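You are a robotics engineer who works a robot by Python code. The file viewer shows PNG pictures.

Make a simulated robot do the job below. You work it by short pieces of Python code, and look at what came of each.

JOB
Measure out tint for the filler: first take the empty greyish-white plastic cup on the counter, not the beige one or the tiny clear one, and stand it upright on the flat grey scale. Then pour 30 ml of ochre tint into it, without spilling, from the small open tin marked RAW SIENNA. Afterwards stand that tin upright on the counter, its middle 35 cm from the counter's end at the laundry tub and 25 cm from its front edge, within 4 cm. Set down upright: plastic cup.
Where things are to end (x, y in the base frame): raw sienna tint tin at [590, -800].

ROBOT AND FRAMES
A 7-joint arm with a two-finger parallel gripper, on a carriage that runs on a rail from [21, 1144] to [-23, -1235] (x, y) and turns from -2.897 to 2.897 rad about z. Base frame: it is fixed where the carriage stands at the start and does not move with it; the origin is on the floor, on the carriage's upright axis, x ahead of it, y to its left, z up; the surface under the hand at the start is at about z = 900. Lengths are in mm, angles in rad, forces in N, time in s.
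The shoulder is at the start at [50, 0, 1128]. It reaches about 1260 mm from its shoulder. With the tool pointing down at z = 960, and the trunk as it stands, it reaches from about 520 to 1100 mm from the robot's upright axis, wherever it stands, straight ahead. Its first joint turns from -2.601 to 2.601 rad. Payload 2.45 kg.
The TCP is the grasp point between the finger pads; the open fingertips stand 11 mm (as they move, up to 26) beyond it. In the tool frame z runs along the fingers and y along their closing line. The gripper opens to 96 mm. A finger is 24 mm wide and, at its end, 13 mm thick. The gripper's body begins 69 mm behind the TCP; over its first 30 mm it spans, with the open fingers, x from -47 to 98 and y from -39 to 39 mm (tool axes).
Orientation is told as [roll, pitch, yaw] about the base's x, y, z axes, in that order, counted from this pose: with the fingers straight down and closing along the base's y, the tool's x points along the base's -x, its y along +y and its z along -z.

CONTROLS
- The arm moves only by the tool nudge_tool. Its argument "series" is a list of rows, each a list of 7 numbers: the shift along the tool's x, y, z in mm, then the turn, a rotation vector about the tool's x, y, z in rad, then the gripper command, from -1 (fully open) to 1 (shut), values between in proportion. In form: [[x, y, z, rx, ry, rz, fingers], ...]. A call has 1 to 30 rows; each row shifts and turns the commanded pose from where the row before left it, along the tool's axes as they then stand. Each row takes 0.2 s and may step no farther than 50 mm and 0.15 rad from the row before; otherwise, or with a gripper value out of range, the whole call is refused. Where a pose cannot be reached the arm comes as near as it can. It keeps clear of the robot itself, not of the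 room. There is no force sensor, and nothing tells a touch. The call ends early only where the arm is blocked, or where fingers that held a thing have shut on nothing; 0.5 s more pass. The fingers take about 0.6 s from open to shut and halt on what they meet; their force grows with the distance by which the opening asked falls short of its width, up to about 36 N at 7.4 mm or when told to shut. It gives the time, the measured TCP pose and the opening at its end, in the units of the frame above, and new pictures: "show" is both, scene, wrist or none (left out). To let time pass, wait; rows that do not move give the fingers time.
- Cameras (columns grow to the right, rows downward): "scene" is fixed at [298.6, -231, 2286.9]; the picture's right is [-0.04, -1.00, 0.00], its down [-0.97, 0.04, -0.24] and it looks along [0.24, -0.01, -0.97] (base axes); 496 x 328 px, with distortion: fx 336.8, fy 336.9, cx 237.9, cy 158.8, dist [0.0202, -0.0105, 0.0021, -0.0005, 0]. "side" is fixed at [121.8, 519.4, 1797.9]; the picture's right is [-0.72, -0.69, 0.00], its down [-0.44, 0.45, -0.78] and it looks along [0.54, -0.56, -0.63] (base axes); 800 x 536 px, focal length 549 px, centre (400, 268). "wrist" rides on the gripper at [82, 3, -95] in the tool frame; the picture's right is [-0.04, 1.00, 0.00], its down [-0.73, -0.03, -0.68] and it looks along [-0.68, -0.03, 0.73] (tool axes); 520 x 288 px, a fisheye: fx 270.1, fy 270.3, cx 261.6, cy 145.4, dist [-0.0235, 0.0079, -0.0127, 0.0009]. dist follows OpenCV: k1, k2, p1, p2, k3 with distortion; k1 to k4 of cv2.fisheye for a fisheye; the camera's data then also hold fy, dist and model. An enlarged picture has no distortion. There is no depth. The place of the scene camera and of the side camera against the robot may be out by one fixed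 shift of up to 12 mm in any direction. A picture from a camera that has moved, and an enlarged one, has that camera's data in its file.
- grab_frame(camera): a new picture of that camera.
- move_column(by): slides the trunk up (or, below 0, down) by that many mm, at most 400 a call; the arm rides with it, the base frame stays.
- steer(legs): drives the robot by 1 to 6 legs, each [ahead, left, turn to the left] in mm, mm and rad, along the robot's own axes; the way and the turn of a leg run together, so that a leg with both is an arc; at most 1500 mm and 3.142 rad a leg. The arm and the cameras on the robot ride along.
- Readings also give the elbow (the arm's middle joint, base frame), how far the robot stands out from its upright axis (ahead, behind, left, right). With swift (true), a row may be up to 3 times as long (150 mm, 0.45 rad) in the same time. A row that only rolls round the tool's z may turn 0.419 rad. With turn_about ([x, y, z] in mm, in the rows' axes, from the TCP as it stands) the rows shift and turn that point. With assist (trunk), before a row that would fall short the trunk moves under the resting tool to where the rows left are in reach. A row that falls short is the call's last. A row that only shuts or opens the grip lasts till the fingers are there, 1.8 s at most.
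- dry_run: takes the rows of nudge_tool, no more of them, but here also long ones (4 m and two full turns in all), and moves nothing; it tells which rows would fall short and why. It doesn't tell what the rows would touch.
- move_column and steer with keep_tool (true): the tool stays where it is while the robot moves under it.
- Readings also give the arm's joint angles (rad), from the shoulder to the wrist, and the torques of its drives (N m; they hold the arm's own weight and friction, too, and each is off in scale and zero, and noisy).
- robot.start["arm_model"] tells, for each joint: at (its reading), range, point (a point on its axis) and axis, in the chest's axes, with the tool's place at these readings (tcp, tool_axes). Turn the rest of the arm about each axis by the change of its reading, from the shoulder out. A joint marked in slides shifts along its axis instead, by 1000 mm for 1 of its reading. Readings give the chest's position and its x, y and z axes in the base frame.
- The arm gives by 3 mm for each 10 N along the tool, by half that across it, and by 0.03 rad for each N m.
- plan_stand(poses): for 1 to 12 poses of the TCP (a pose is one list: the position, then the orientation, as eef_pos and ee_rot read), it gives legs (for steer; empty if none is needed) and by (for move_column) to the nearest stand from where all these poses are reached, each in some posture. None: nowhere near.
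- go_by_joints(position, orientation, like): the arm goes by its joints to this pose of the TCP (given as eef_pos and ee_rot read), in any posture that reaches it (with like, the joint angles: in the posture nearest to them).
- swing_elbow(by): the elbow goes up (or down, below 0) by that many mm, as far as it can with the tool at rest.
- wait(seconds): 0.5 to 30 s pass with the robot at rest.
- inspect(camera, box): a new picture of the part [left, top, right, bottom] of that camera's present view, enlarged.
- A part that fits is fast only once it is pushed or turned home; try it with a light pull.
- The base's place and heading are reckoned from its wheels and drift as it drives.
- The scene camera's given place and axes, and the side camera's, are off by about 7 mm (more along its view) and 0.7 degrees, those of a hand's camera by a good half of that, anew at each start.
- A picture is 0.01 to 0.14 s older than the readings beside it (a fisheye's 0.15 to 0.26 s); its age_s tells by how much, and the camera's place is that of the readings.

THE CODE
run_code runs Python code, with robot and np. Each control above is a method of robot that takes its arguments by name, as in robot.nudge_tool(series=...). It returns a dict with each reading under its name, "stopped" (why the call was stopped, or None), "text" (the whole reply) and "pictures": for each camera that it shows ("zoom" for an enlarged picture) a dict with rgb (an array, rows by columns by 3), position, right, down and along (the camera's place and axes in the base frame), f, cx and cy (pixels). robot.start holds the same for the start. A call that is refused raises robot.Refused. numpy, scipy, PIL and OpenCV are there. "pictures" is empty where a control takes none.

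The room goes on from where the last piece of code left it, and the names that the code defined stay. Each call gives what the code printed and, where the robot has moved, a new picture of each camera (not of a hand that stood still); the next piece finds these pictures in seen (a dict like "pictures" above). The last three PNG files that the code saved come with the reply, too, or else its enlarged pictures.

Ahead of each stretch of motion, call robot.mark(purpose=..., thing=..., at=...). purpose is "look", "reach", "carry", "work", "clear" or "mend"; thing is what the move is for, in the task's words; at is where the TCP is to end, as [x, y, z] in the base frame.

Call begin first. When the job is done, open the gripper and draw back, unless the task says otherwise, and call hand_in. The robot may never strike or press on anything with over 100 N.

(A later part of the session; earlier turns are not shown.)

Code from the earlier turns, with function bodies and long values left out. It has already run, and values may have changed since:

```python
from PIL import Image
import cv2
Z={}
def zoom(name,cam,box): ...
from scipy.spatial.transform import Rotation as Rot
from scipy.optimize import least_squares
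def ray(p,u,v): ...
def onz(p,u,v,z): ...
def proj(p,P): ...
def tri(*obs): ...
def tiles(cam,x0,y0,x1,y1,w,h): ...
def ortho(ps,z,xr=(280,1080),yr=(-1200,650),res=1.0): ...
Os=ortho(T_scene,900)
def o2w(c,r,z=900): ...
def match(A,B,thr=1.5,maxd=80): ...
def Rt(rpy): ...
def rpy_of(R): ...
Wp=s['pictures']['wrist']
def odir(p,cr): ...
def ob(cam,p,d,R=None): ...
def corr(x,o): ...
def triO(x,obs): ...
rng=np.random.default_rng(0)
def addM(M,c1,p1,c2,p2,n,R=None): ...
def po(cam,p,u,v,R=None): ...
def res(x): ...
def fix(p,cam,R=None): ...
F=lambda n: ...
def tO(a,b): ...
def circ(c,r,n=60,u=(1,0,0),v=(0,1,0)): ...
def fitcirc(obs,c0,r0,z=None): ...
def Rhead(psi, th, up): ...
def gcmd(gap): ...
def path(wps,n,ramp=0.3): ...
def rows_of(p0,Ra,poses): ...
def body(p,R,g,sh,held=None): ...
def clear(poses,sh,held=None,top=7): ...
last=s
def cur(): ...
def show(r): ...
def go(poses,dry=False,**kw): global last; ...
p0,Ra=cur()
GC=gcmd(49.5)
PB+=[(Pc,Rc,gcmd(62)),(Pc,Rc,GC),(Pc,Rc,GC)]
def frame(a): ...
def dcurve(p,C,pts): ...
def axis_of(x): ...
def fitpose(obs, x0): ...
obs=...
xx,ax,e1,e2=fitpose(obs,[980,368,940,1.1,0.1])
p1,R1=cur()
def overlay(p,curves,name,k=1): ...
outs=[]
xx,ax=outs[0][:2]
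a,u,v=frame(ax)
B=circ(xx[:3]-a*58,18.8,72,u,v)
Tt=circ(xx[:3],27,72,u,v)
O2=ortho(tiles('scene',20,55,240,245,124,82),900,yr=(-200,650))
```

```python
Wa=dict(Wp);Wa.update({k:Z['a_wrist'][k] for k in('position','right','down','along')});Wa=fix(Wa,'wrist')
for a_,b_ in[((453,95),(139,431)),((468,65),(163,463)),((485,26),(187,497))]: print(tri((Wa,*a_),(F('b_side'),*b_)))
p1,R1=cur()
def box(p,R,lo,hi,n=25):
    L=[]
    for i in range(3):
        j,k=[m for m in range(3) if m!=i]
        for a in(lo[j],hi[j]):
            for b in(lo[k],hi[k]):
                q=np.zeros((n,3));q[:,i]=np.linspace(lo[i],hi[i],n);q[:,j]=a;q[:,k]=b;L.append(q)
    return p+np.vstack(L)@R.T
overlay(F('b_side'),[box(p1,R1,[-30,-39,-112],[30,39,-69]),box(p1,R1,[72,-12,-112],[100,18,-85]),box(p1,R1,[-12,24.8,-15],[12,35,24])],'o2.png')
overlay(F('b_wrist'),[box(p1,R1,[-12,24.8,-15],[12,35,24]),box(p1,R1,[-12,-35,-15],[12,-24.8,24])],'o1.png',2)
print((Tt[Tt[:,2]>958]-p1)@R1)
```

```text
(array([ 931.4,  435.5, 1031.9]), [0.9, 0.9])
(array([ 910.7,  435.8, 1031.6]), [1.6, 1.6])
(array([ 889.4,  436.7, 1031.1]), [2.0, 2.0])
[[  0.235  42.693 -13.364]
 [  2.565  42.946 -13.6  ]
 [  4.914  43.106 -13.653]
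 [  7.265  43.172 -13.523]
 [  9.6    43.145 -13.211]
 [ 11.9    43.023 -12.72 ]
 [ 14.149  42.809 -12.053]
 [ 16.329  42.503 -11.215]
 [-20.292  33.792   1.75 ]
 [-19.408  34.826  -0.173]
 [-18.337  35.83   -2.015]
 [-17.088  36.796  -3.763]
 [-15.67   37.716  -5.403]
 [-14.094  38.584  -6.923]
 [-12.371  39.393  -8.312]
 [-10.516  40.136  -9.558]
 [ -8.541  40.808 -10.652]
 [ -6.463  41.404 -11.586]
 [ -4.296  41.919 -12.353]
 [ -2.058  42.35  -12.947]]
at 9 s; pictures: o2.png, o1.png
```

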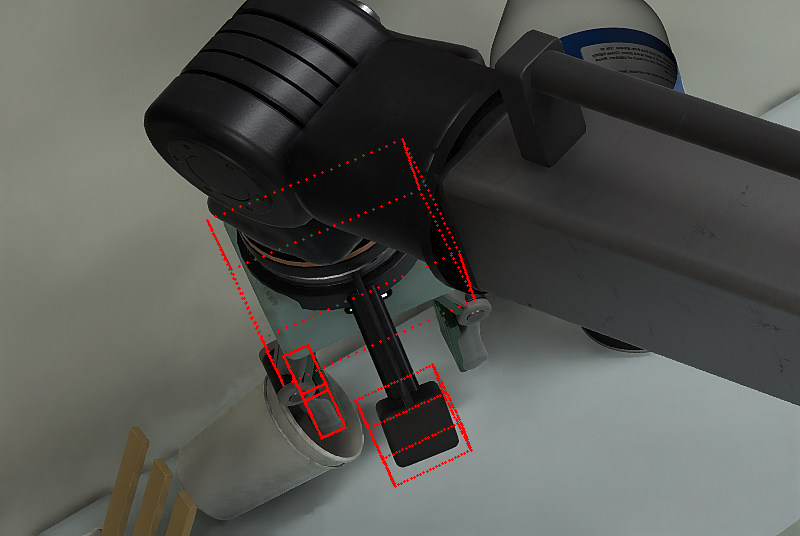

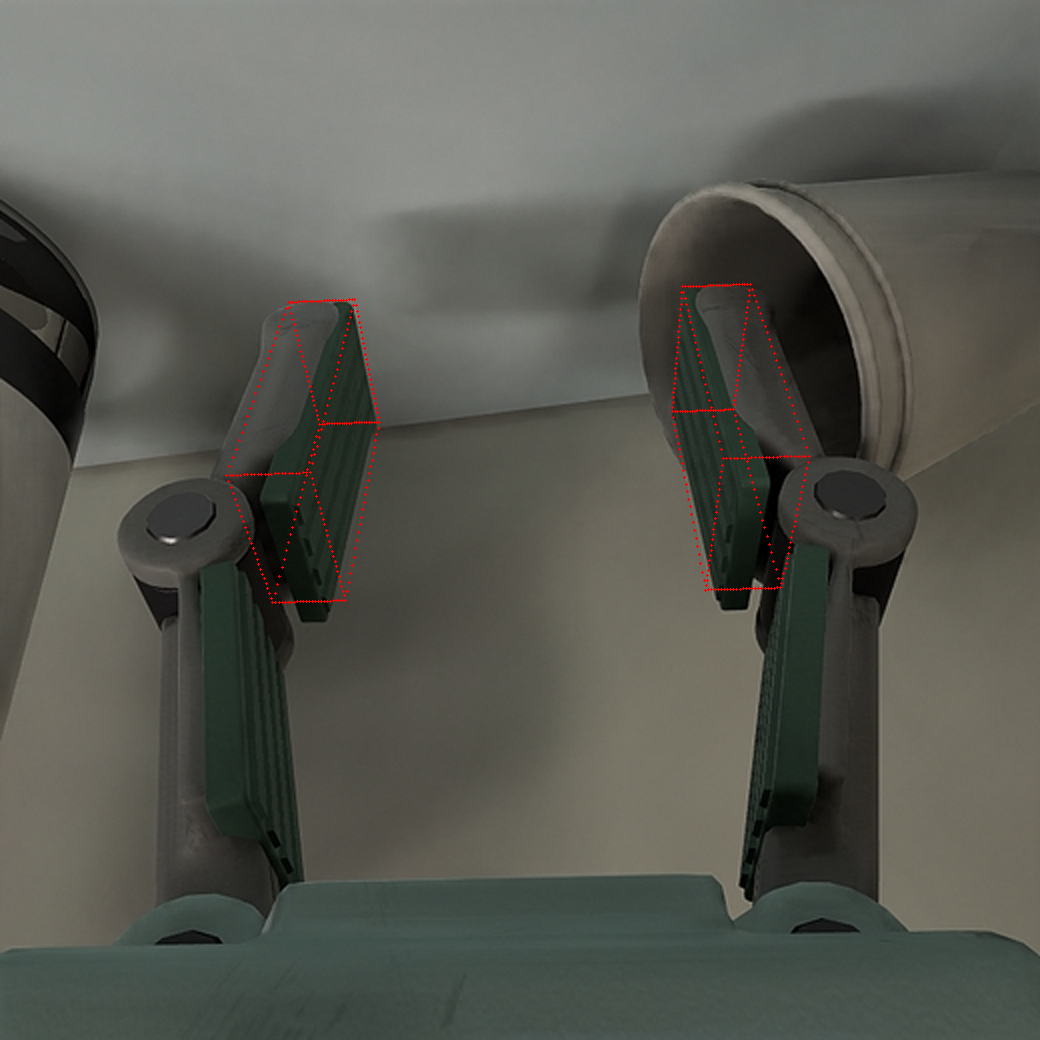

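```python
p1,R1=cur();hd=np.array([0.34,0.94,0])
def arc(sv):
    ph=np.radians(27-32*sv);return p1+hd*(34.05-75*np.sin(ph))+[0,0,75*np.cos(ph)-66.83+4*sv]
PM=path([(arc(t),R1,GC) for t in np.linspace(0,1,7)],14,.3)
robot.mark(purpose='mend',thing='greyish-white plastic cup',at=PM[-1][0].tolist())
go(PM)
zoom('d_side','side',[85,330,175,410]);zoom('d_wrist','wrist',[220,20,420,190])
```

```text
{'stopped': None, 'time': 11.4, 'eef_pos': [989.5, 374.2, 965.3], 'ee_rot': [0.004, -0.315, -0.179], 'finger_gap': 49.6, 'joint angles': [-0.415, 1.616, 0.248, 0.248, -0.175, -1.354, 0.607], 'joint torques': [1.08, 32.38, 3.87, 0.38, -0.16, 0.61, 0.19], 'chest position': [0.6, -0.3, 1128.3], 'robot x, y, heading': [0.7, 0.7, -0.002]}
d_side (536, 800, 3) {'position': array([ 121.8,  519.4, 1797.9]), 'right': array([-0.72 , -0.694,  0.   ]), 'down': array([-0.437,  0.453, -0.777]), 'along': array([ 0.539, -0.559, -0.63 ]), 'f': 3678.2, 'cx': 2209.0, 'cy': -415.4, 'age_s': 0.065}
d_wrist (520, 520, 3) {'position': array([ 884.6,  395. , 1031. ]), 'right': array([0.212, 0.977, 0.016]), 'down': array([ 0.474, -0.117,  0.873]), 'along': array([ 0.854, -0.178, -0.488]), 'f': 570.9, 'cx': 96.2, 'cy': 372.7, 'age_s': 0.228}
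at 11 s; pictures: scene, wrist, side, 087_zoom.png, 088_zoom.png
```

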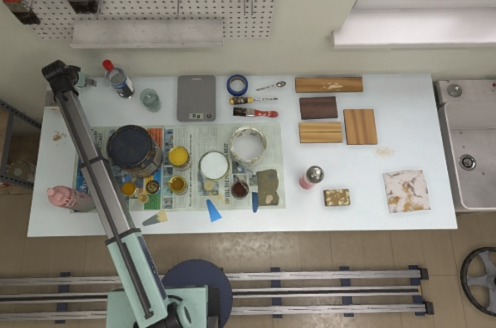

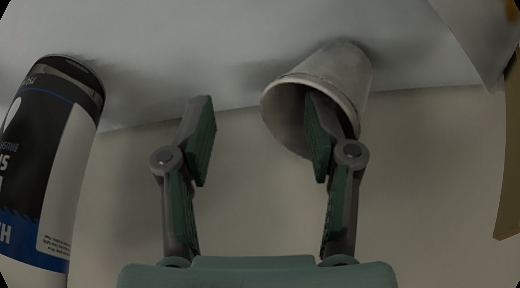

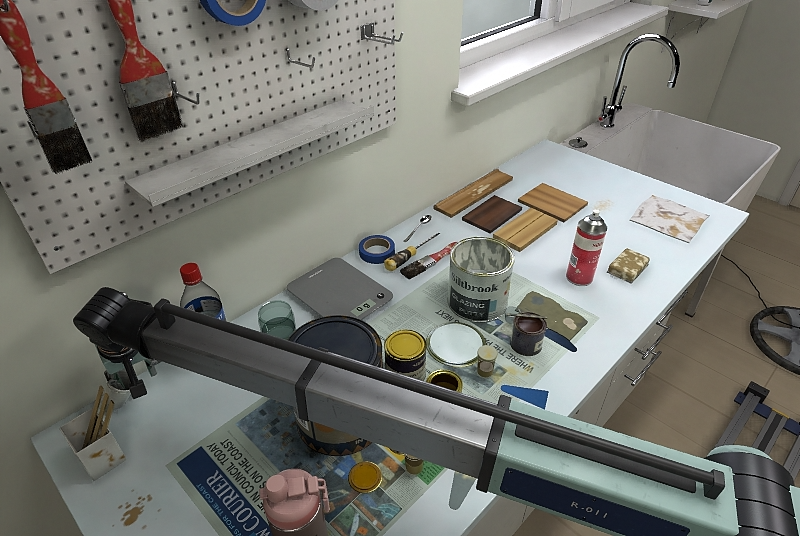

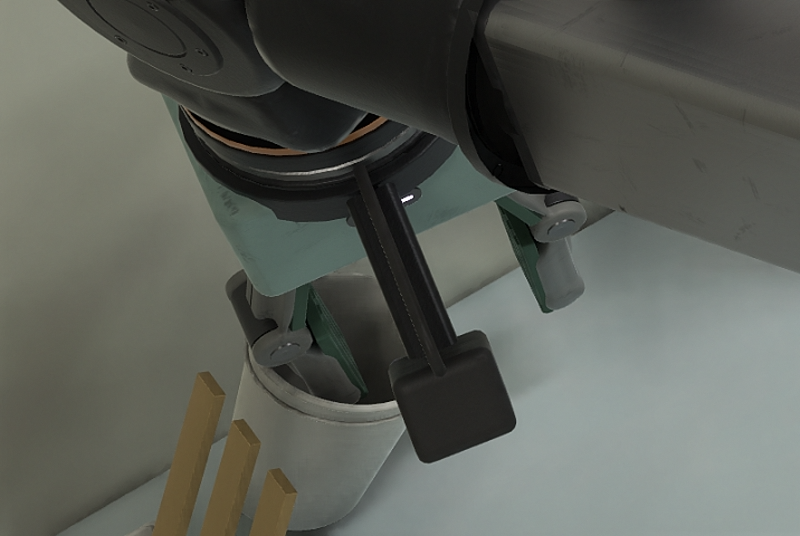

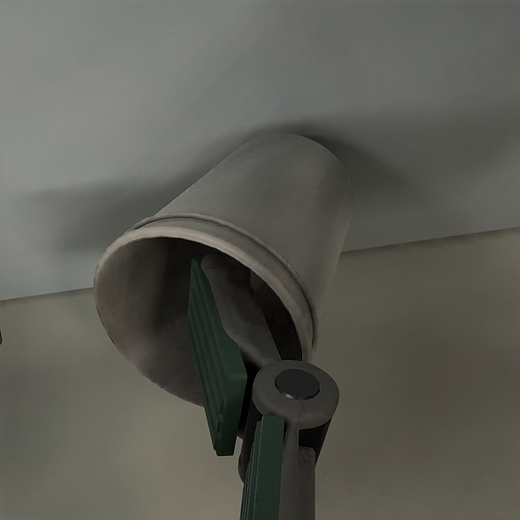

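```python
def best(obs,x0,n=8):
    outs=[fitpose(obs,np.array(x0)+rng.normal(size=5)*[4,4,4,.15,.15]*(i>0)) for i in range(n)];outs.sort(key=lambda o:o[2])
    xx,ax=outs[0][:2];print(outs[0],'tilt',np.degrees(np.arccos(ax[2])))
    a,u,v=frame(ax);B=circ(xx[:3]-a*58,18.8,72,u,v);Tt=circ(xx[:3],27,72,u,v)
    print('base c',xx[:3]-a*58,'low',B[B[:,2].argmin()],'rim low',Tt[Tt[:,2].argmin()],'rim top',Tt[Tt[:,2].argmax()])
    p,R=cur();print('tool: rim c',(xx[:3]-p)@R,'axis',ax@R,'top',(Tt[Tt[:,2].argmax()]-p)@R)
    return xx,ax,B,Tt
obs=[(F('d_wrist'),0.7,27,[(94,285),(101,260),(104,330),(135,371),(195,404)]),
     (F('d_wrist'),0,25.2,[(130,243),(165,236),(210,247),(260,279),(290,315),(303,350)]),
     (F('d_side'),0,25.2,[(390,401),(350,405),(310,395),(280,376)]),
     (F('d_wrist'),57.5,18.9,[(255,138),(283,132),(320,144),(345,172),(353,200)]),
     (F('d_side'),57.5,18.9,[(300,531),(330,524),(352,509)])]
xx,ax,B,Tt=best(obs,[990,395,958,.6,-.2])
overlay(F('d_wrist'),[B,Tt],'o1.png');overlay(F('d_side'),[B,Tt],'o2.png');
```

```text
(array([992.869, 394.999, 959.245,   0.524,  -0.226]), array([-0.214, -0.496,  0.842]), np.float64(0.7907893688244954), np.float64(1.6091813273081745)) tilt 32.674150544530484
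base c [1005.264  423.753  910.424] low [999.315 409.088 900.276] rim low [984.324 373.938 944.672] rim top [1001.414  416.061  973.819]
tool: rim c [ 2.245 21.044  5.721] axis [-0.145 -0.523 -0.84 ] top [-6.7   43.34  -6.604]
at 11 s; pictures: o1.png, o2.png
```

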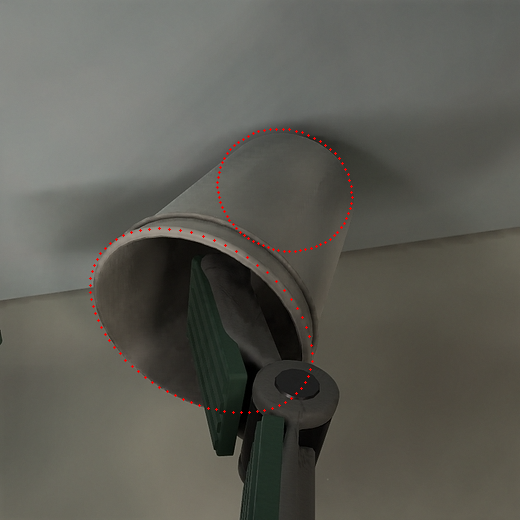

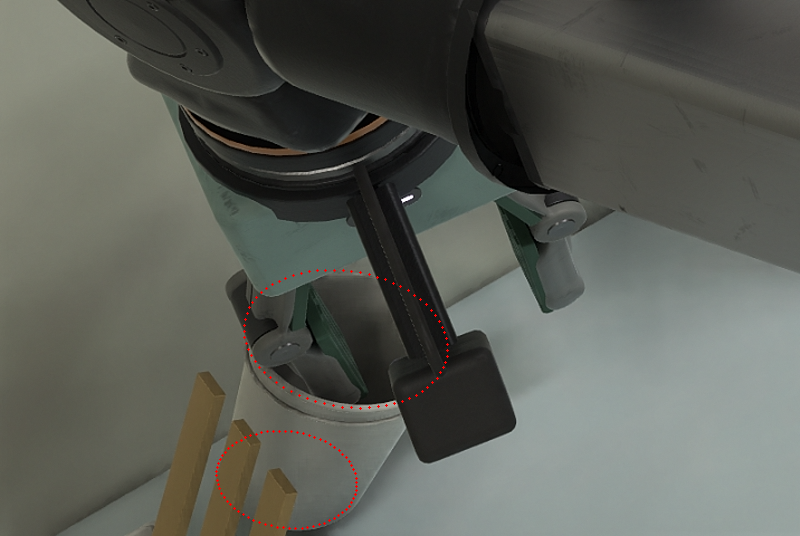

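```python
p1,R1=cur()
pe=p1+np.array([0.33,0.944,0])*16
PM=path([(p1,R1,GC),(pe,R1,GC)],10,.3)
robot.mark(purpose='mend',thing='greyish-white plastic cup',at=pe.tolist())
go(PM)
zoom('e_side','side',[75,335,165,415]);zoom('e_wrist','wrist',[240,10,440,180]);zoom('e_scene','scene',[30,50,120,115])
```

```text
{'stopped': None, 'time': 13.6, 'eef_pos': [993.9, 388.1, 964.2], 'ee_rot': [0.004, -0.315, -0.179], 'finger_gap': 49.6, 'joint angles': [-0.426, 1.616, 0.253, 0.253, -0.178, -1.356, 0.62], 'joint torques': [1.36, 33.02, 3.8, 0.95, -0.13, 0.53, 0.19], 'chest position': [0.6, -0.3, 1128.3], 'robot x, y, heading': [0.7, 0.7, -0.002]}
e_side (536, 800, 3) {'position': array([ 121.8,  519.4, 1797.9]), 'right': array([-0.72 , -0.694,  0.   ]), 'down': array([-0.437,  0.453, -0.777]), 'along': array([ 0.539, -0.559, -0.63 ]), 'f': 3678.2, 'cx': 2276.0, 'cy': -448.9, 'age_s': 0.076}
e_wrist (520, 520, 3) {'position': array([ 888.7,  409.4, 1031.1]), 'right': array([0.214, 0.977, 0.017]), 'down': array([ 0.473, -0.119,  0.873]), 'along': array([ 0.854, -0.178, -0.488]), 'f': 529.0, 'cx': 46.6, 'cy': 398.6, 'age_s': 0.206}
e_scene (324, 496, 3) {'position': array([ 298.6, -231. , 2286.9]), 'right': array([-0.041, -0.999,  0.   ]), 'down': array([-0.971,  0.04 , -0.237]), 'along': array([ 0.237, -0.01 , -0.971]), 'f': 1683.5, 'cx': 1057.9, 'cy': 542.9, 'age_s': 0.077}
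at 14 s; pictures: scene, wrist, side, 091_zoom.png, 092_zoom.png, 093_zoom.png
```

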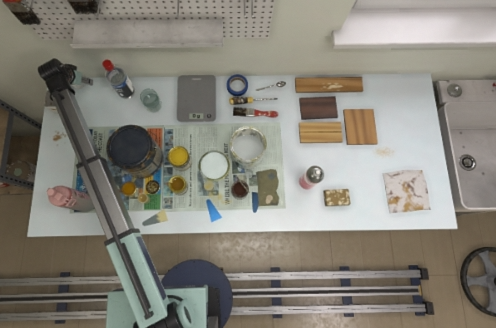

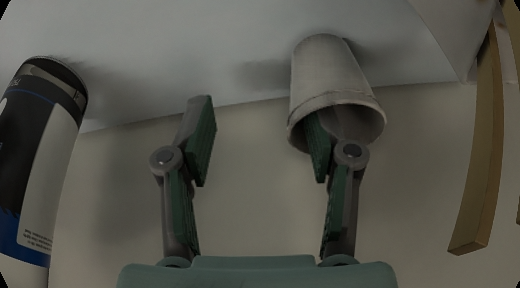

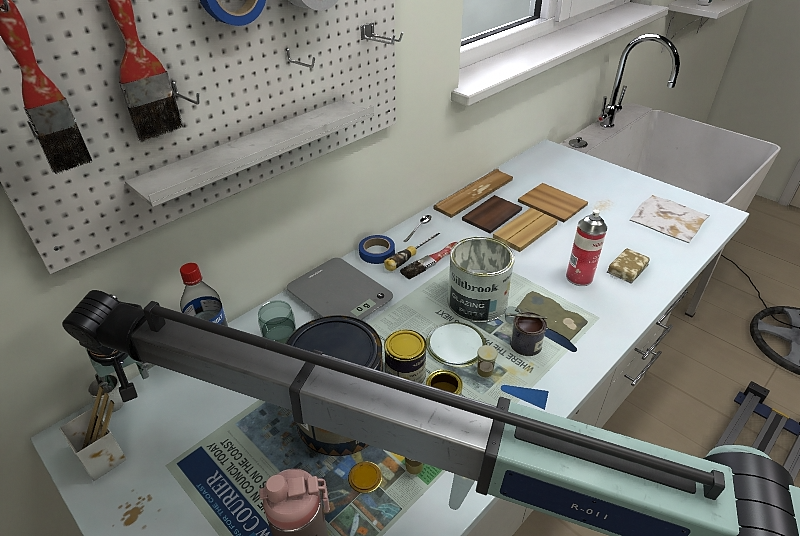

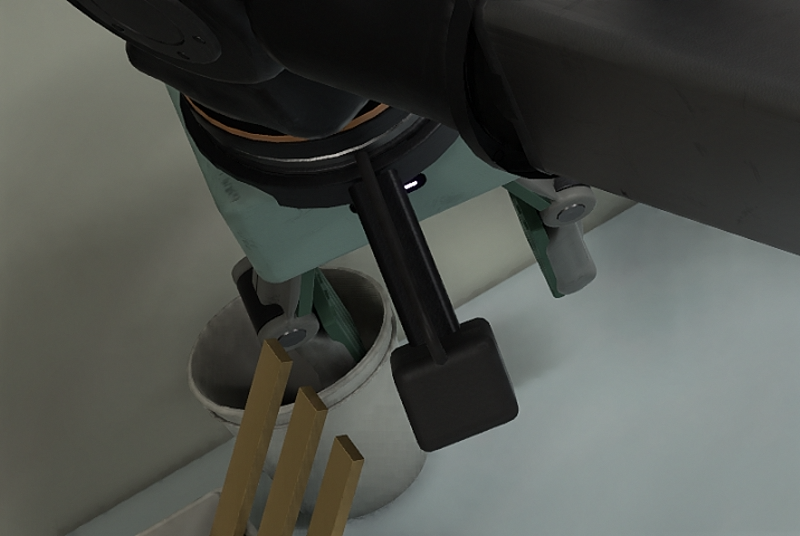

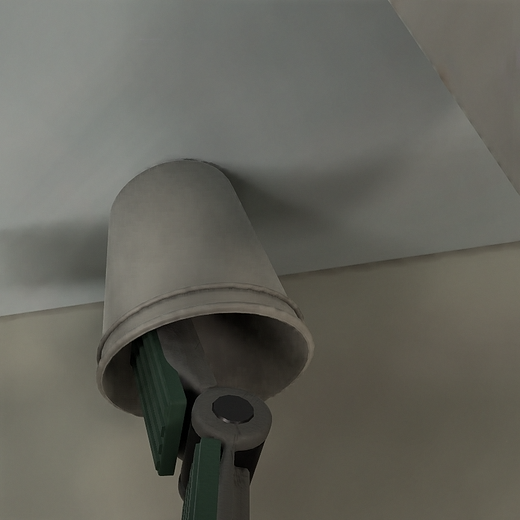

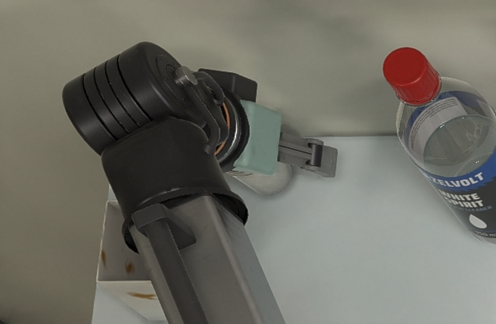

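```python
obs=[(F('e_wrist'),0.7,27,[(96,376),(106,399),(135,415),(314,346),(305,373),(275,396)]),
     (F('e_wrist'),0,25.2,[(112,356),(150,329),(190,316),(230,312),(270,317),(298,331)]),
     (F('e_side'),0.7,27,[(188,368),(205,325),(235,298),(345,267),(378,283),(392,315)]),
     (F('e_wrist'),57.5,18.9,[(112,205),(135,176),(185,158),(215,166)]),
     (F('e_side'),57.5,18.9,[(355,518),(390,503),(417,478)])]
xx,ax,B,Tt=best(obs,[1006,426,958,0,0],3)
print('wrist only',fitcirc([(obs[0][0],obs[0][3])],[1006,426,957],27,z=957),'side only',fitcirc([(obs[2][0],obs[2][3])],[1006,426,957],27,z=957))
print('wall',onz(F('e_wrist'),300,273,900),onz(F('e_wrist'),10,316,900),onz(F('e_side'),100,515,900))
Ws=fix(seen['wrist'],'wrist')
for uv in[(447,251),(459,255),(488,245)]:print('stick',onz(Ws,*uv,1031))
for uv in[(265,340),(277,339),(294,361),(281,362),(312,386),(329,408),(346,435),(364,459)]:print('stick top',onz(F('e_side'),*uv,1031))
p1,R1=cur()
GB=[([-24,-39,-112],[24,39,-69]),([-47,-20,-115],[-24,20,-75]),([72,-10,-110],[98,16,-85]),([30,-3,-125],[80,9,-100])]
overlay(F('e_scene'),[box(p1,R1,*b) for b in GB],'o1.png',2);overlay(F('e_side'),[box(p1,R1,*b) for b in GB],'o2.png')
ST=np.array([[x,434+dy+(1032-z)*0.5,z] for x in np.arange(883,940,3.) for dy in(0,4) for z in np.arange(980,1033,4.)])
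CUP=xx[:2].copy()
def clr(p,R,gap=70):
    q=(ST-p)@R;G=GB+[([-14,-gap/2-21,-36],[14,gap/2+21,-15]),([-12,-gap/2-13,-15],[12,gap/2+13,25])]
    ds=min(np.linalg.norm(np.maximum(np.maximum(np.array(lo)-q,q-np.array(hi)),0),axis=1).min() for lo,hi in G)
    dw=1044-max(box(p,R,lo,hi,2)[:,0].max() for lo,hi in G)
    return round(ds),round(dw)
for tz in(5,10):
  for th in(8,12,16,20,25):
    print(tz,th,[(ps,clr(np.array([*CUP,955.])-tz*Rhead(np.radians(ps),np.radians(th),False)[:,2],Rhead(np.radians(ps),np.radians(th),False))) for ps in(-10,0,10,15,20,30)])
```

```text
(array([1005.67 ,  425.14 ,  960.574,    0.009,    0.018]), array([ 0.018, -0.009,  1.   ]), np.float64(0.5460016490018913), np.float64(1.1100798874047773)) tilt 1.1753314016383312
base c [1004.598  425.657  902.586] low [1021.714  417.889  902.201] rim low [1030.251  413.984  960.021] rim top [981.089 436.297 961.128]
tool: rim c [-3.618 38.524  5.147] axis [-0.329 -0.002 -0.944] top [21.097 45.16  -3.463]
wrist only (array([1011.8,  426.3,  957. ,   27.8]), np.float64(0.35)) side only (array([1008.4,  424.9,  957. ,   26.9]), np.float64(0.32))
wall [1047.172  470.965  900.   ] [1045.621  362.775  900.   ] [1045.115  484.769  900.   ]
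stick [ 881.919  408.566 1031.   ]
stick [ 892.431  414.076 1031.   ]
stick [ 892.562  415.206 1031.   ]
stick top [ 934.915  437.037 1031.   ]
stick top [ 932.968  434.745 1031.   ]
stick top [ 922.661  434.766 1031.   ]
stick top [ 924.788  437.223 1031.   ]
stick top [ 911.341  435.024 1031.   ]
stick top [ 901.286  435.043 1031.   ]
stick top [ 889.817  435.743 1031.   ]
stick top [ 879.228  435.854 1031.   ]
5 8 [(-10, (0, 0)), (0, (0, 3)), (10, (8, 0)), (15, (15, -1)), (20, (23, -2)), (30, (19, -2))]
5 12 [(-10, (0, 6)), (0, (0, 9)), (10, (9, 6)), (15, (17, 5)), (20, (19, 4)), (30, (14, 1))]
5 16 [(-10, (0, 12)), (0, (0, 15)), (10, (10, 12)), (15, (15, 9)), (20, (13, 6)), (30, (8, 0))]
5 20 [(-10, (0, 12)), (0, (0, 20)), (10, (11, 12)), (15, (9, 8)), (20, (6, 5)), (30, (3, -1))]
5 25 [(-10, (0, 11)), (0, (0, 19)), (10, (3, 11)), (15, (1, 7)), (20, (0, 4)), (30, (3, -2))]
10 8 [(-10, (3, 1)), (0, (3, 4)), (10, (11, 1)), (15, (17, 0)), (20, (24, -1)), (30, (19, -2))]
10 12 [(-10, (0, 7)), (0, (0, 10)), (10, (9, 7)), (15, (17, 6)), (20, (19, 5)), (30, (14, 1))]
10 16 [(-10, (0, 13)), (0, (0, 17)), (10, (10, 13)), (15, (15, 11)), (20, (13, 7)), (30, (8, 1))]
10 20 [(-10, (0, 14)), (0, (0, 22)), (10, (11, 14)), (15, (9, 10)), (20, (6, 6)), (30, (3, 0))]
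10 25 [(-10, (0, 13)), (0, (0, 21)), (10, (3, 13)), (15, (1, 9)), (20, (0, 6)), (30, (3, -1))]
at 14 s; pictures: o1.png, o2.png
```

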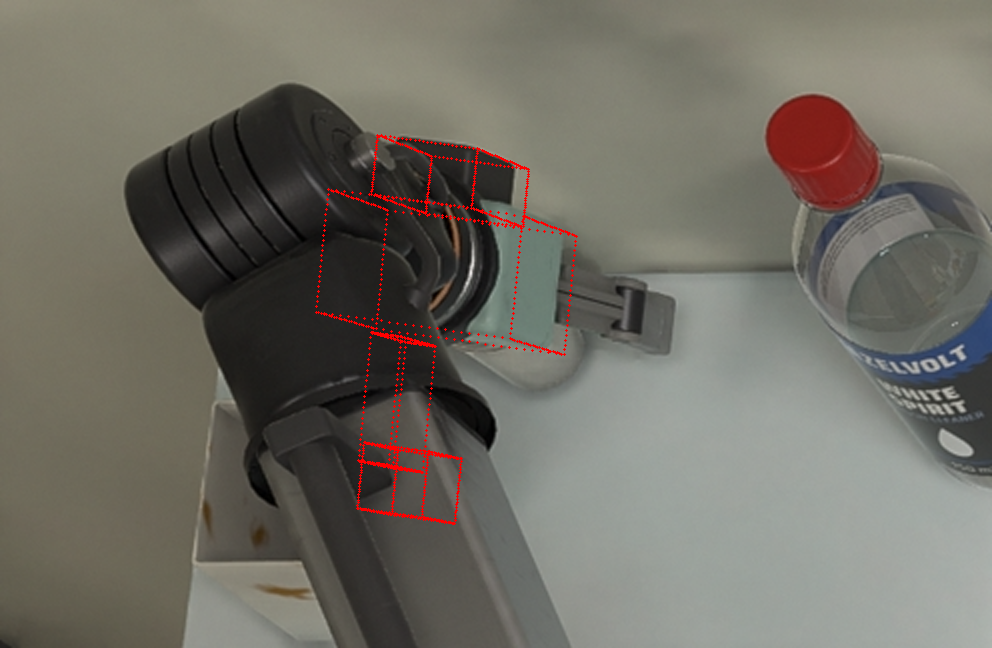

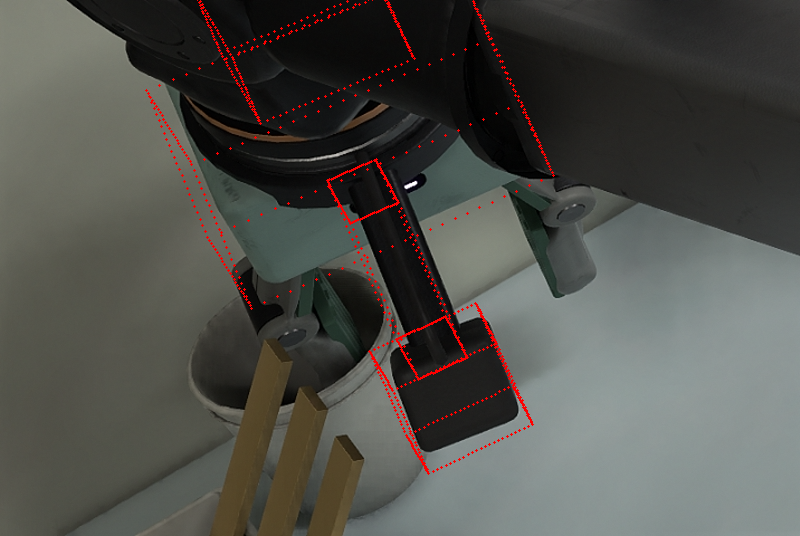

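```python
CUP=np.array([1008.3,426.])
Rc=Rhead(np.radians(13),np.radians(17),False)
Pc=np.array([*CUP,955.])-8*Rc[:,2]
p1,R1=cur()
pre=Pc+[-3,0,32]
PM=path([(p1,R1,GC),(p1+[0,2,30],R1,GC),((p1+pre)/2+[0,0,23],Rhead(np.radians(2),np.radians(17.5),False),gcmd(60)),(pre,Rc,gcmd(71))],13,.3)
print([clr(p,R,(1-g)*48) for p,R,g in PM],clr(Pc,Rc))
robot.mark(purpose='mend',thing='greyish-white plastic cup',at=Pc.tolist())
go(PM)
zoom('f_side','side',[70,335,160,415]);zoom('f_wrist','wrist',[150,0,370,190])
```

```text
[(10, 25), (10, 25), (10, 25), (15, 25), (18, 25), (22, 25), (25, 24), (27, 22), (28, 20), (27, 17), (26, 14), (25, 12), (25, 12)] (15, 9)
{'stopped': None, 'time': 16.6, 'eef_pos': [1004.0, 426.2, 995.1], 'ee_rot': [-0.005, -0.296, 0.232], 'finger_gap': 70.6, 'joint angles': [-0.433, 1.648, 0.264, 0.264, -0.065, -1.358, 0.206], 'joint torques': [1.45, 33.12, 4.85, 2.43, 0.07, 0.56, 0.13], 'chest position': [0.6, -0.3, 1128.3], 'robot x, y, heading': [0.7, 0.7, -0.002]}
f_side (536, 800, 3) {'position': array([ 121.8,  519.4, 1797.9]), 'right': array([-0.72 , -0.694,  0.   ]), 'down': array([-0.437,  0.453, -0.777]), 'along': array([ 0.539, -0.559, -0.63 ]), 'f': 3678.2, 'cx': 2309.5, 'cy': -448.9, 'age_s': 0.091}
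f_wrist (520, 520, 3) {'position': array([ 899.1,  406.3, 1062.5]), 'right': array([-0.193,  0.981,  0.008]), 'down': array([0.495, 0.09 , 0.864]), 'along': array([ 0.847,  0.171, -0.503]), 'f': 531.0, 'cx': 264.1, 'cy': 384.7, 'age_s': 0.221}
at 17 s; pictures: scene, wrist, side, 096_zoom.png, 097_zoom.png
```

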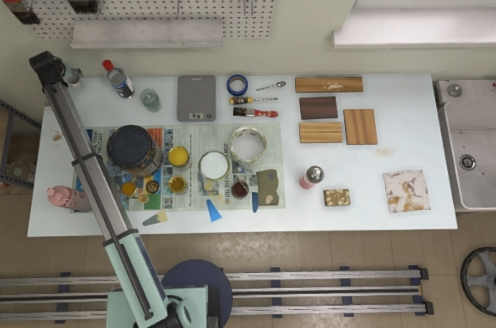

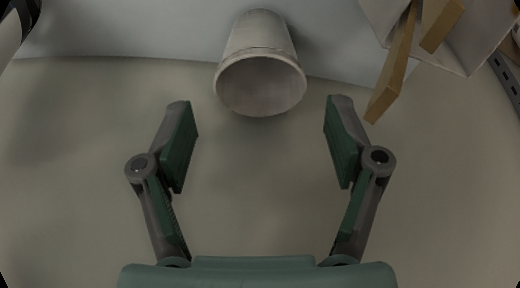

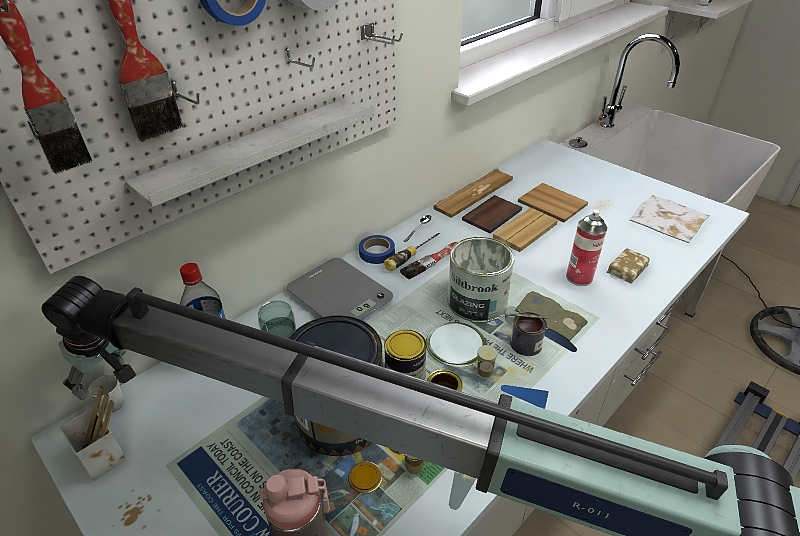

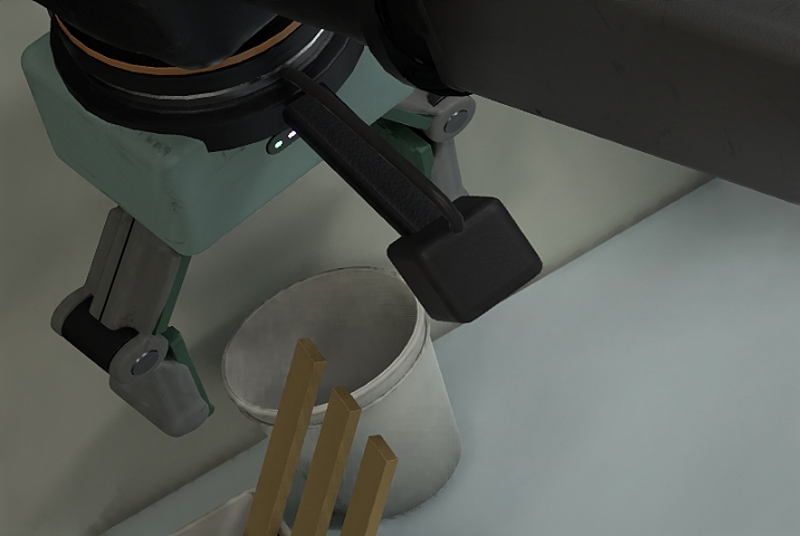

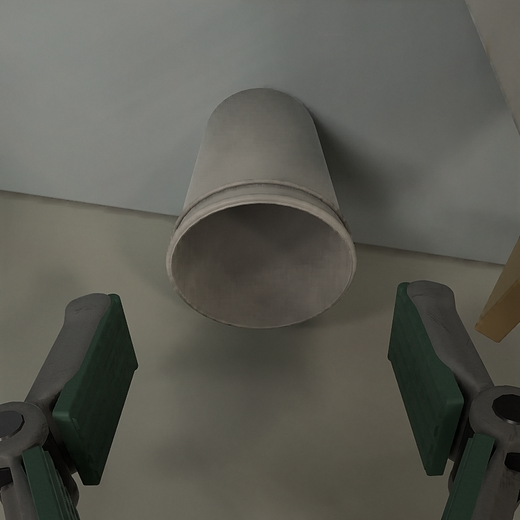

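```python
c,e=fitcirc([(F('f_wrist'),[(166,262),(180,296),(215,320),(262,328),(310,318),(345,290),(356,258)])],[1008,426,958],27,z=957.8);print(c,e)
CUP=(c[:2]+CUP)/2
Pc=np.array([*CUP,954.])-8*Rc[:,2]
p1,R1=cur()
PM=path([(p1,R1,gcmd(71)),(Pc,Rc,gcmd(71))],8,.4)
PM+=[(Pc,Rc,gcmd(66)),(Pc,Rc,gcmd(62))]
robot.mark(purpose='reach',thing='greyish-white plastic cup',at=Pc.tolist())
go(PM);print(Pc)
zoom('g2_side','side',[70,335,160,415]);zoom('g2_wrist','wrist',[180,30,340,190])
```

```text
[1009.   428.2  958.    26.8] 0.31
{'stopped': None, 'time': 19.1, 'eef_pos': [1005.8, 427.0, 962.9], 'ee_rot': [0.006, -0.3, 0.23], 'finger_gap': 62.3, 'joint angles': [-0.431, 1.613, 0.262, 0.262, -0.056, -1.319, 0.208], 'joint torques': [1.97, 33.4, 3.91, 1.01, 0.06, 0.75, 0.15], 'chest position': [0.6, -0.3, 1128.3], 'robot x, y, heading': [0.7, 0.7, -0.002]}
[1006.371  426.574  961.65 ]
g2_side (536, 800, 3) {'position': array([ 121.8,  519.4, 1797.9]), 'right': array([-0.72 , -0.694,  0.   ]), 'down': array([-0.437,  0.453, -0.777]), 'along': array([ 0.539, -0.559, -0.63 ]), 'f': 3678.2, 'cx': 2309.5, 'cy': -448.9, 'age_s': 0.071}
g2_wrist (520, 520, 3) {'position': array([ 901.2,  405.5, 1028.7]), 'right': array([-0.192,  0.981,  0.017]), 'down': array([0.496, 0.082, 0.865]), 'along': array([ 0.847,  0.175, -0.502]), 'f': 791.8, 'cx': 265.5, 'cy': 379.3, 'age_s': 0.234}
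at 19 s; pictures: scene, wrist, side, 100_zoom.png, 101_zoom.png
```

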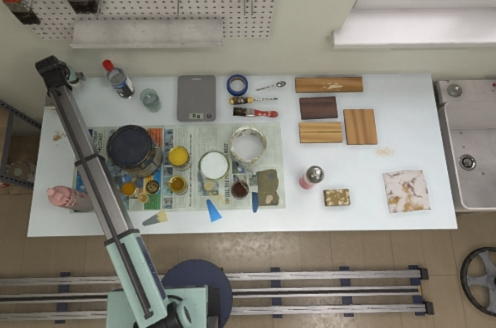

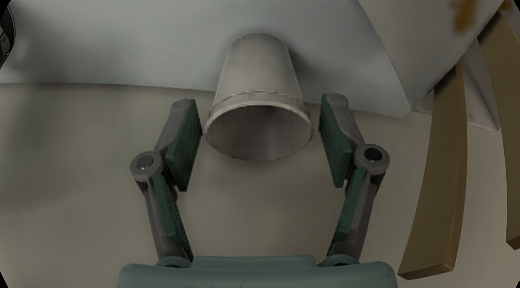

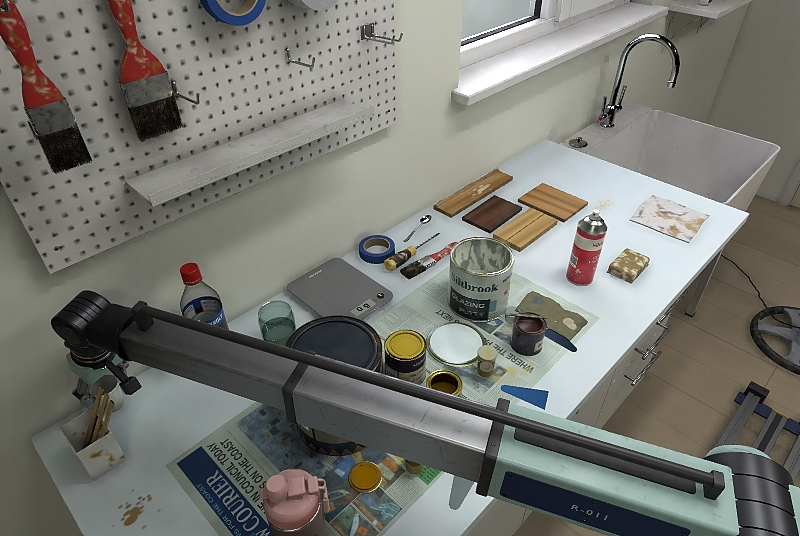

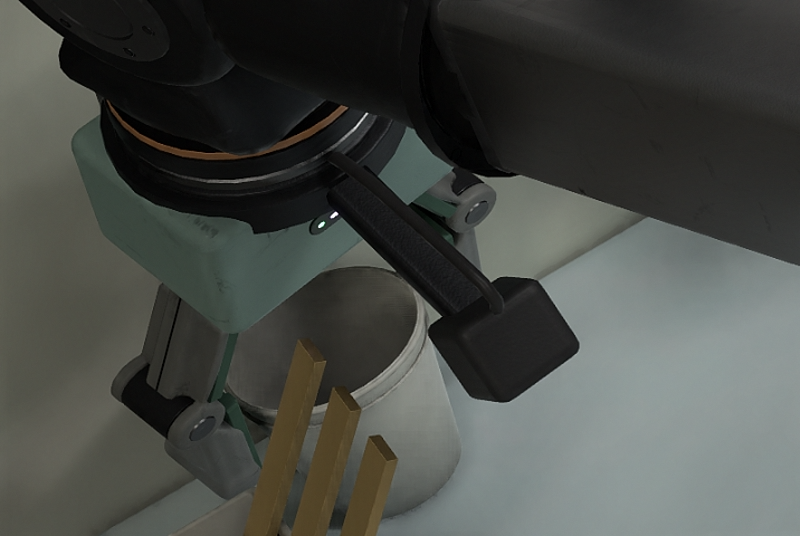

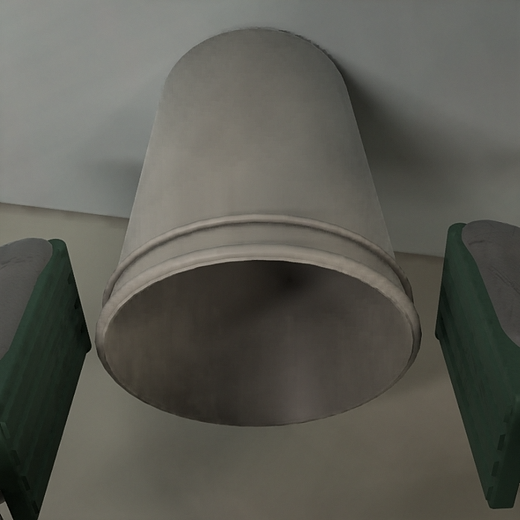

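```python
print(fitcirc([(F('g2_wrist'),[(95,342),(110,378),(170,413),(258,427),(350,411),(405,372),(421,335)])],[1008,426,958],27,z=957.8))
def grip(gs):
    global last
    last=robot.nudge_tool(series=[[0,0,0,0,0,0,gcmd(g)] for g in gs]);show(last)
grip([58.9,55.8,52.7])
zoom('h_side','side',[70,335,160,415]);zoom('h_wrist','wrist',[180,30,340,190])
```

```text
(array([1009.3,  426.9,  958. ,   27. ]), np.float64(0.36))
{'stopped': None, 'time': 19.9, 'eef_pos': [1005.8, 427.0, 962.8], 'ee_rot': [0.006, -0.3, 0.23], 'finger_gap': 52.9, 'joint angles': [-0.431, 1.613, 0.262, 0.262, -0.056, -1.319, 0.208], 'joint torques': [1.67, 34.64, 3.62, 1.63, -0.08, 0.56, 0.19], 'chest position': [0.6, -0.3, 1128.3], 'robot x, y, heading': [0.7, 0.7, -0.002]}
h_side (536, 800, 3) {'position': array([ 121.8,  519.4, 1797.9]), 'right': array([-0.72 , -0.694,  0.   ]), 'down': array([-0.437,  0.453, -0.777]), 'along': array([ 0.539, -0.559, -0.63 ]), 'f': 3678.2, 'cx': 2309.5, 'cy': -448.9, 'age_s': 0.075}
h_wrist (520, 520, 3) {'position': array([ 901.2,  405.5, 1028.7]), 'right': array([-0.192,  0.981,  0.017]), 'down': array([0.496, 0.082, 0.865]), 'along': array([ 0.847,  0.175, -0.502]), 'f': 791.8, 'cx': 265.5, 'cy': 379.3, 'age_s': 0.238}
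at 20 s; pictures: scene, wrist, side, 104_zoom.png, 105_zoom.png
```

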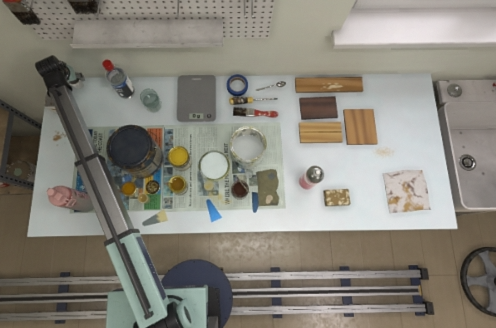

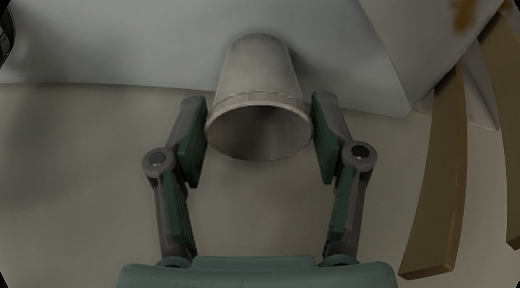

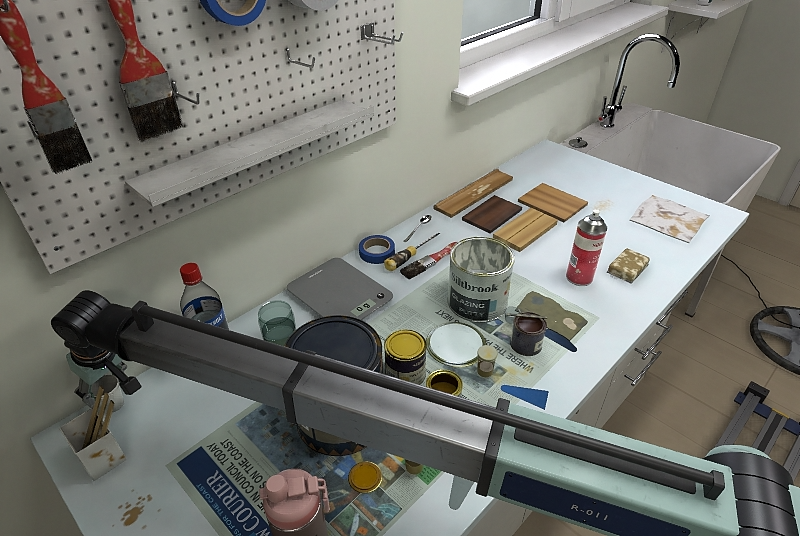

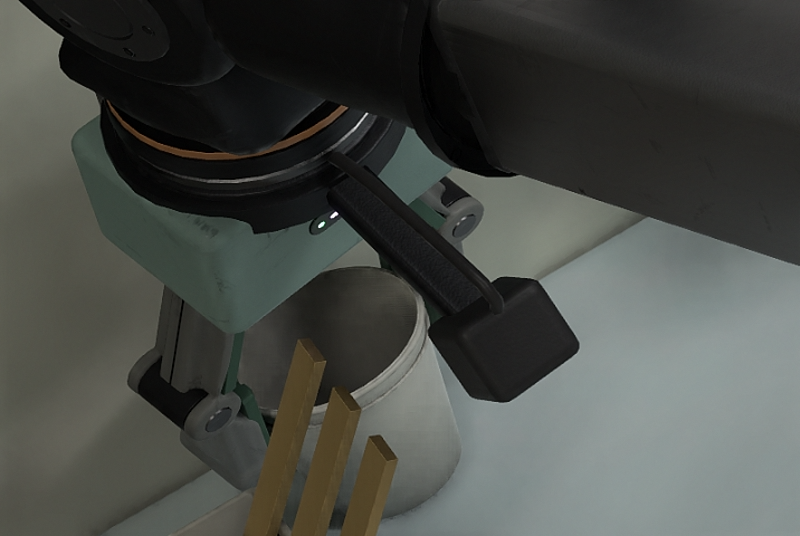

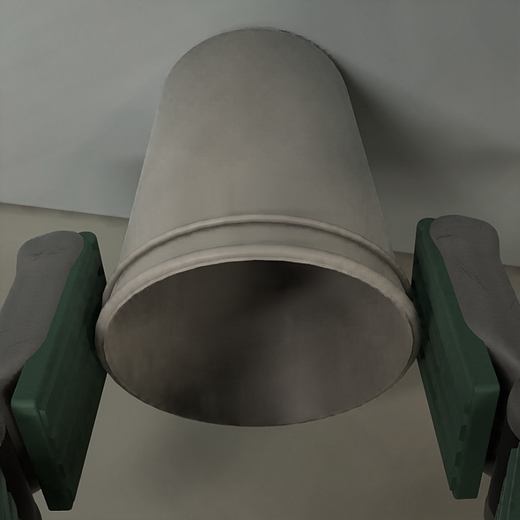

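```python
GC=gcmd(52.7)
p1,R1=cur();Pg,Rg=p1.copy(),R1.copy()
robot.mark(purpose='carry',thing='greyish-white plastic cup',at=[920,-92,980])
go(path([(p1,R1,GC),(p1+[-1,0,12],R1,GC)],4,.5))
zoom('i_side','side',[70,335,160,415]);zoom('i_wrist','wrist',[180,30,340,190])
```

```text
{'stopped': None, 'time': 21.1, 'eef_pos': [1006.1, 425.5, 974.8], 'ee_rot': [0.006, -0.301, 0.23], 'finger_gap': 52.9, 'joint angles': [-0.431, 1.625, 0.264, 0.264, -0.056, -1.33, 0.206], 'joint torques': [1.66, 34.32, 2.77, 2.11, -0.04, 0.47, 0.23], 'chest position': [0.6, -0.3, 1128.3], 'robot x, y, heading': [0.7, 0.7, -0.002]}
i_side (536, 800, 3) {'position': array([ 121.8,  519.4, 1797.9]), 'right': array([-0.72 , -0.694,  0.   ]), 'down': array([-0.437,  0.453, -0.777]), 'along': array([ 0.539, -0.559, -0.63 ]), 'f': 3678.2, 'cx': 2309.5, 'cy': -448.9, 'age_s': 0.064}
i_wrist (520, 520, 3) {'position': array([ 901.8,  406.2, 1042. ]), 'right': array([-0.193,  0.981,  0.017]), 'down': array([0.494, 0.082, 0.865]), 'along': array([ 0.848,  0.175, -0.501]), 'f': 791.8, 'cx': 265.5, 'cy': 379.3, 'age_s': 0.227}
at 21 s; pictures: scene, wrist, side, 108_zoom.png, 109_zoom.png
```

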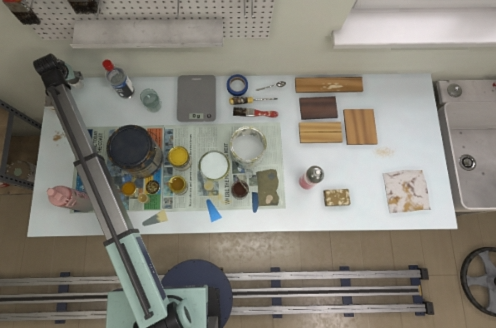

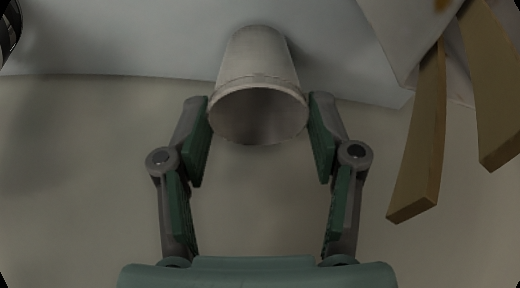

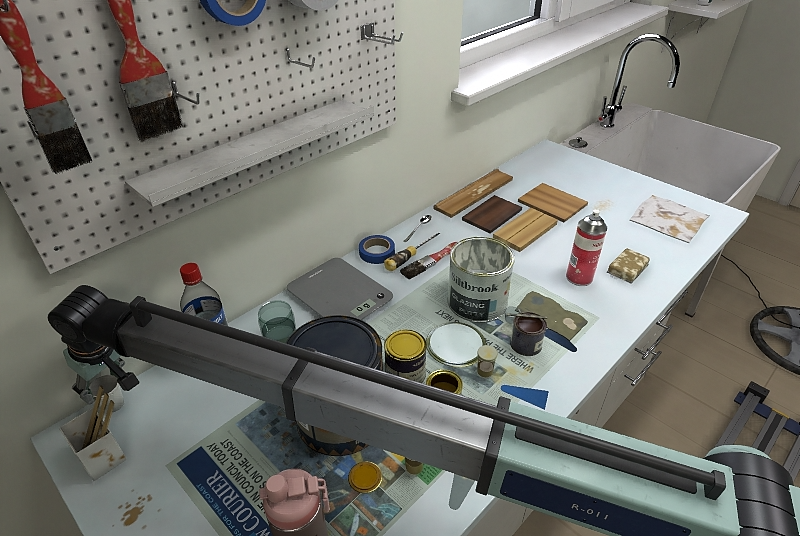

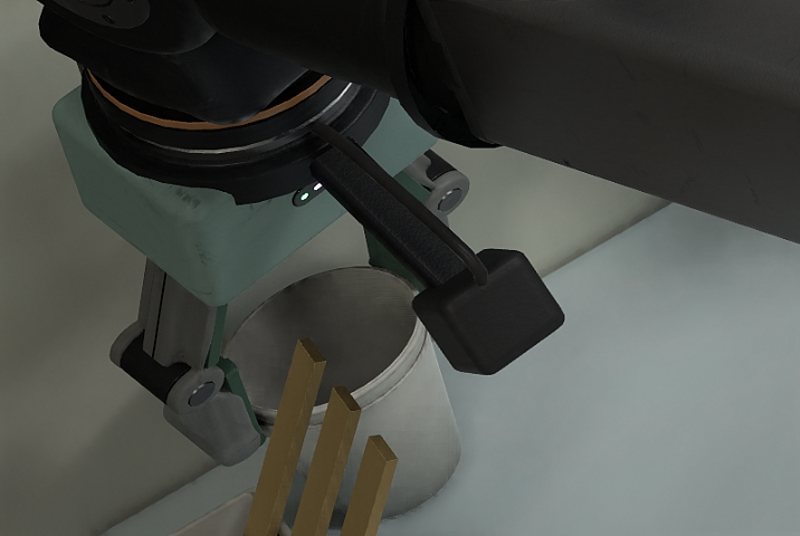

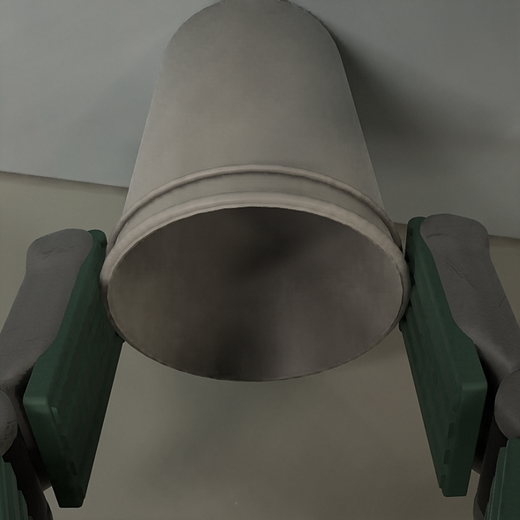

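```python
def shift(a,b,box):
    x0,y0,x1,y1=box
    g=lambda p:cv2.GaussianBlur(cv2.cvtColor(np.ascontiguousarray(p['rgb']).astype(np.uint8),cv2.COLOR_RGB2GRAY).astype(np.float32),(0,0),1)[y0:y1,x0:x1]
    cc,W=cv2.findTransformECC(g(a),g(b),np.eye(2,3,dtype=np.float32),cv2.MOTION_TRANSLATION);return W[:,2].round(2),round(cc,3)
for a,b in(('f_side','g2_side'),('g2_side','h_side'),('h_side','i_side')):
    print(a,b,'base',shift(Z[a],Z[b],(402,430,475,525)),'rim',shift(Z[a],Z[b],(362,340,420,420)),'stick',shift(Z[a],Z[b],(345,425,400,500)))
# silhouette radius by height
def sil(p,uv,c):
    o,d=ray(p,*uv);t=((c-o[:2])@d[:2])/(d[:2]@d[:2]);X=o+t*d;return round(X[2],1),round(np.linalg.norm(X[:2]-c),2)
for l,r in[((162,90),(348,88)),((146,160),(367,160)),((126,230),(385,230)),((118,262),(393,260)),((101,302),(413,298)),((95,342),(421,335))]:
    a=sil(F('g2_wrist'),l,np.array([1009.3,426.9]));b=sil(F('g2_wrist'),r,np.array([1009.3,426.9]));print(a,b,a[1]+b[1])
zoom('j1_wrist','wrist',[185,80,245,140]);zoom('j2_wrist','wrist',[275,80,335,140])
```

```text
f_side g2_side base (array([-0.61,  0.53], dtype=float32), 0.997) rim (array([-0.07,  0.17], dtype=float32), 0.994) stick (array([0.57, 0.03], dtype=float32), 0.963)
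g2_side h_side base (array([ 0.02, -0.  ], dtype=float32), 1.0) rim (array([ 0.09, -0.08], dtype=float32), 0.999) stick (array([-0.,  0.], dtype=float32), 1.0)
h_side i_side base (array([ 0.02, -0.07], dtype=float32), 0.998) rim (array([-0.1 ,  0.02], dtype=float32), 0.999) stick (array([-0.15,  0.12], dtype=float32), 0.977)
(np.float64(895.6), np.float64(18.97)) (np.float64(896.2), np.float64(19.61)) 38.58
(np.float64(916.1), np.float64(21.1)) (np.float64(917.3), np.float64(21.72)) 42.82
(np.float64(934.3), np.float64(23.66)) (np.float64(935.2), np.float64(23.44)) 47.1
(np.float64(941.7), np.float64(24.54)) (np.float64(942.2), np.float64(24.16)) 48.7
(np.float64(950.9), np.float64(26.69)) (np.float64(951.2), np.float64(26.62)) 53.31
(np.float64(958.9), np.float64(26.98)) (np.float64(958.7), np.float64(27.06)) 54.04
j1_wrist (520, 520, 3) {'position': array([ 901.8,  406.2, 1042. ]), 'right': array([-0.193,  0.981,  0.017]), 'down': array([0.494, 0.082, 0.865]), 'along': array([ 0.848,  0.175, -0.501]), 'f': 1939.8, 'cx': 608.9, 'cy': 526.1, 'age_s': 0.227}
j2_wrist (520, 520, 3) {'position': array([ 901.8,  406.2, 1042. ]), 'right': array([-0.193,  0.981,  0.017]), 'down': array([0.494, 0.082, 0.865]), 'along': array([ 0.848,  0.175, -0.501]), 'f': 1939.8, 'cx': -65.2, 'cy': 525.6, 'age_s': 0.227}
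at 21 s; pictures: 111_zoom.png, 112_zoom.png
```

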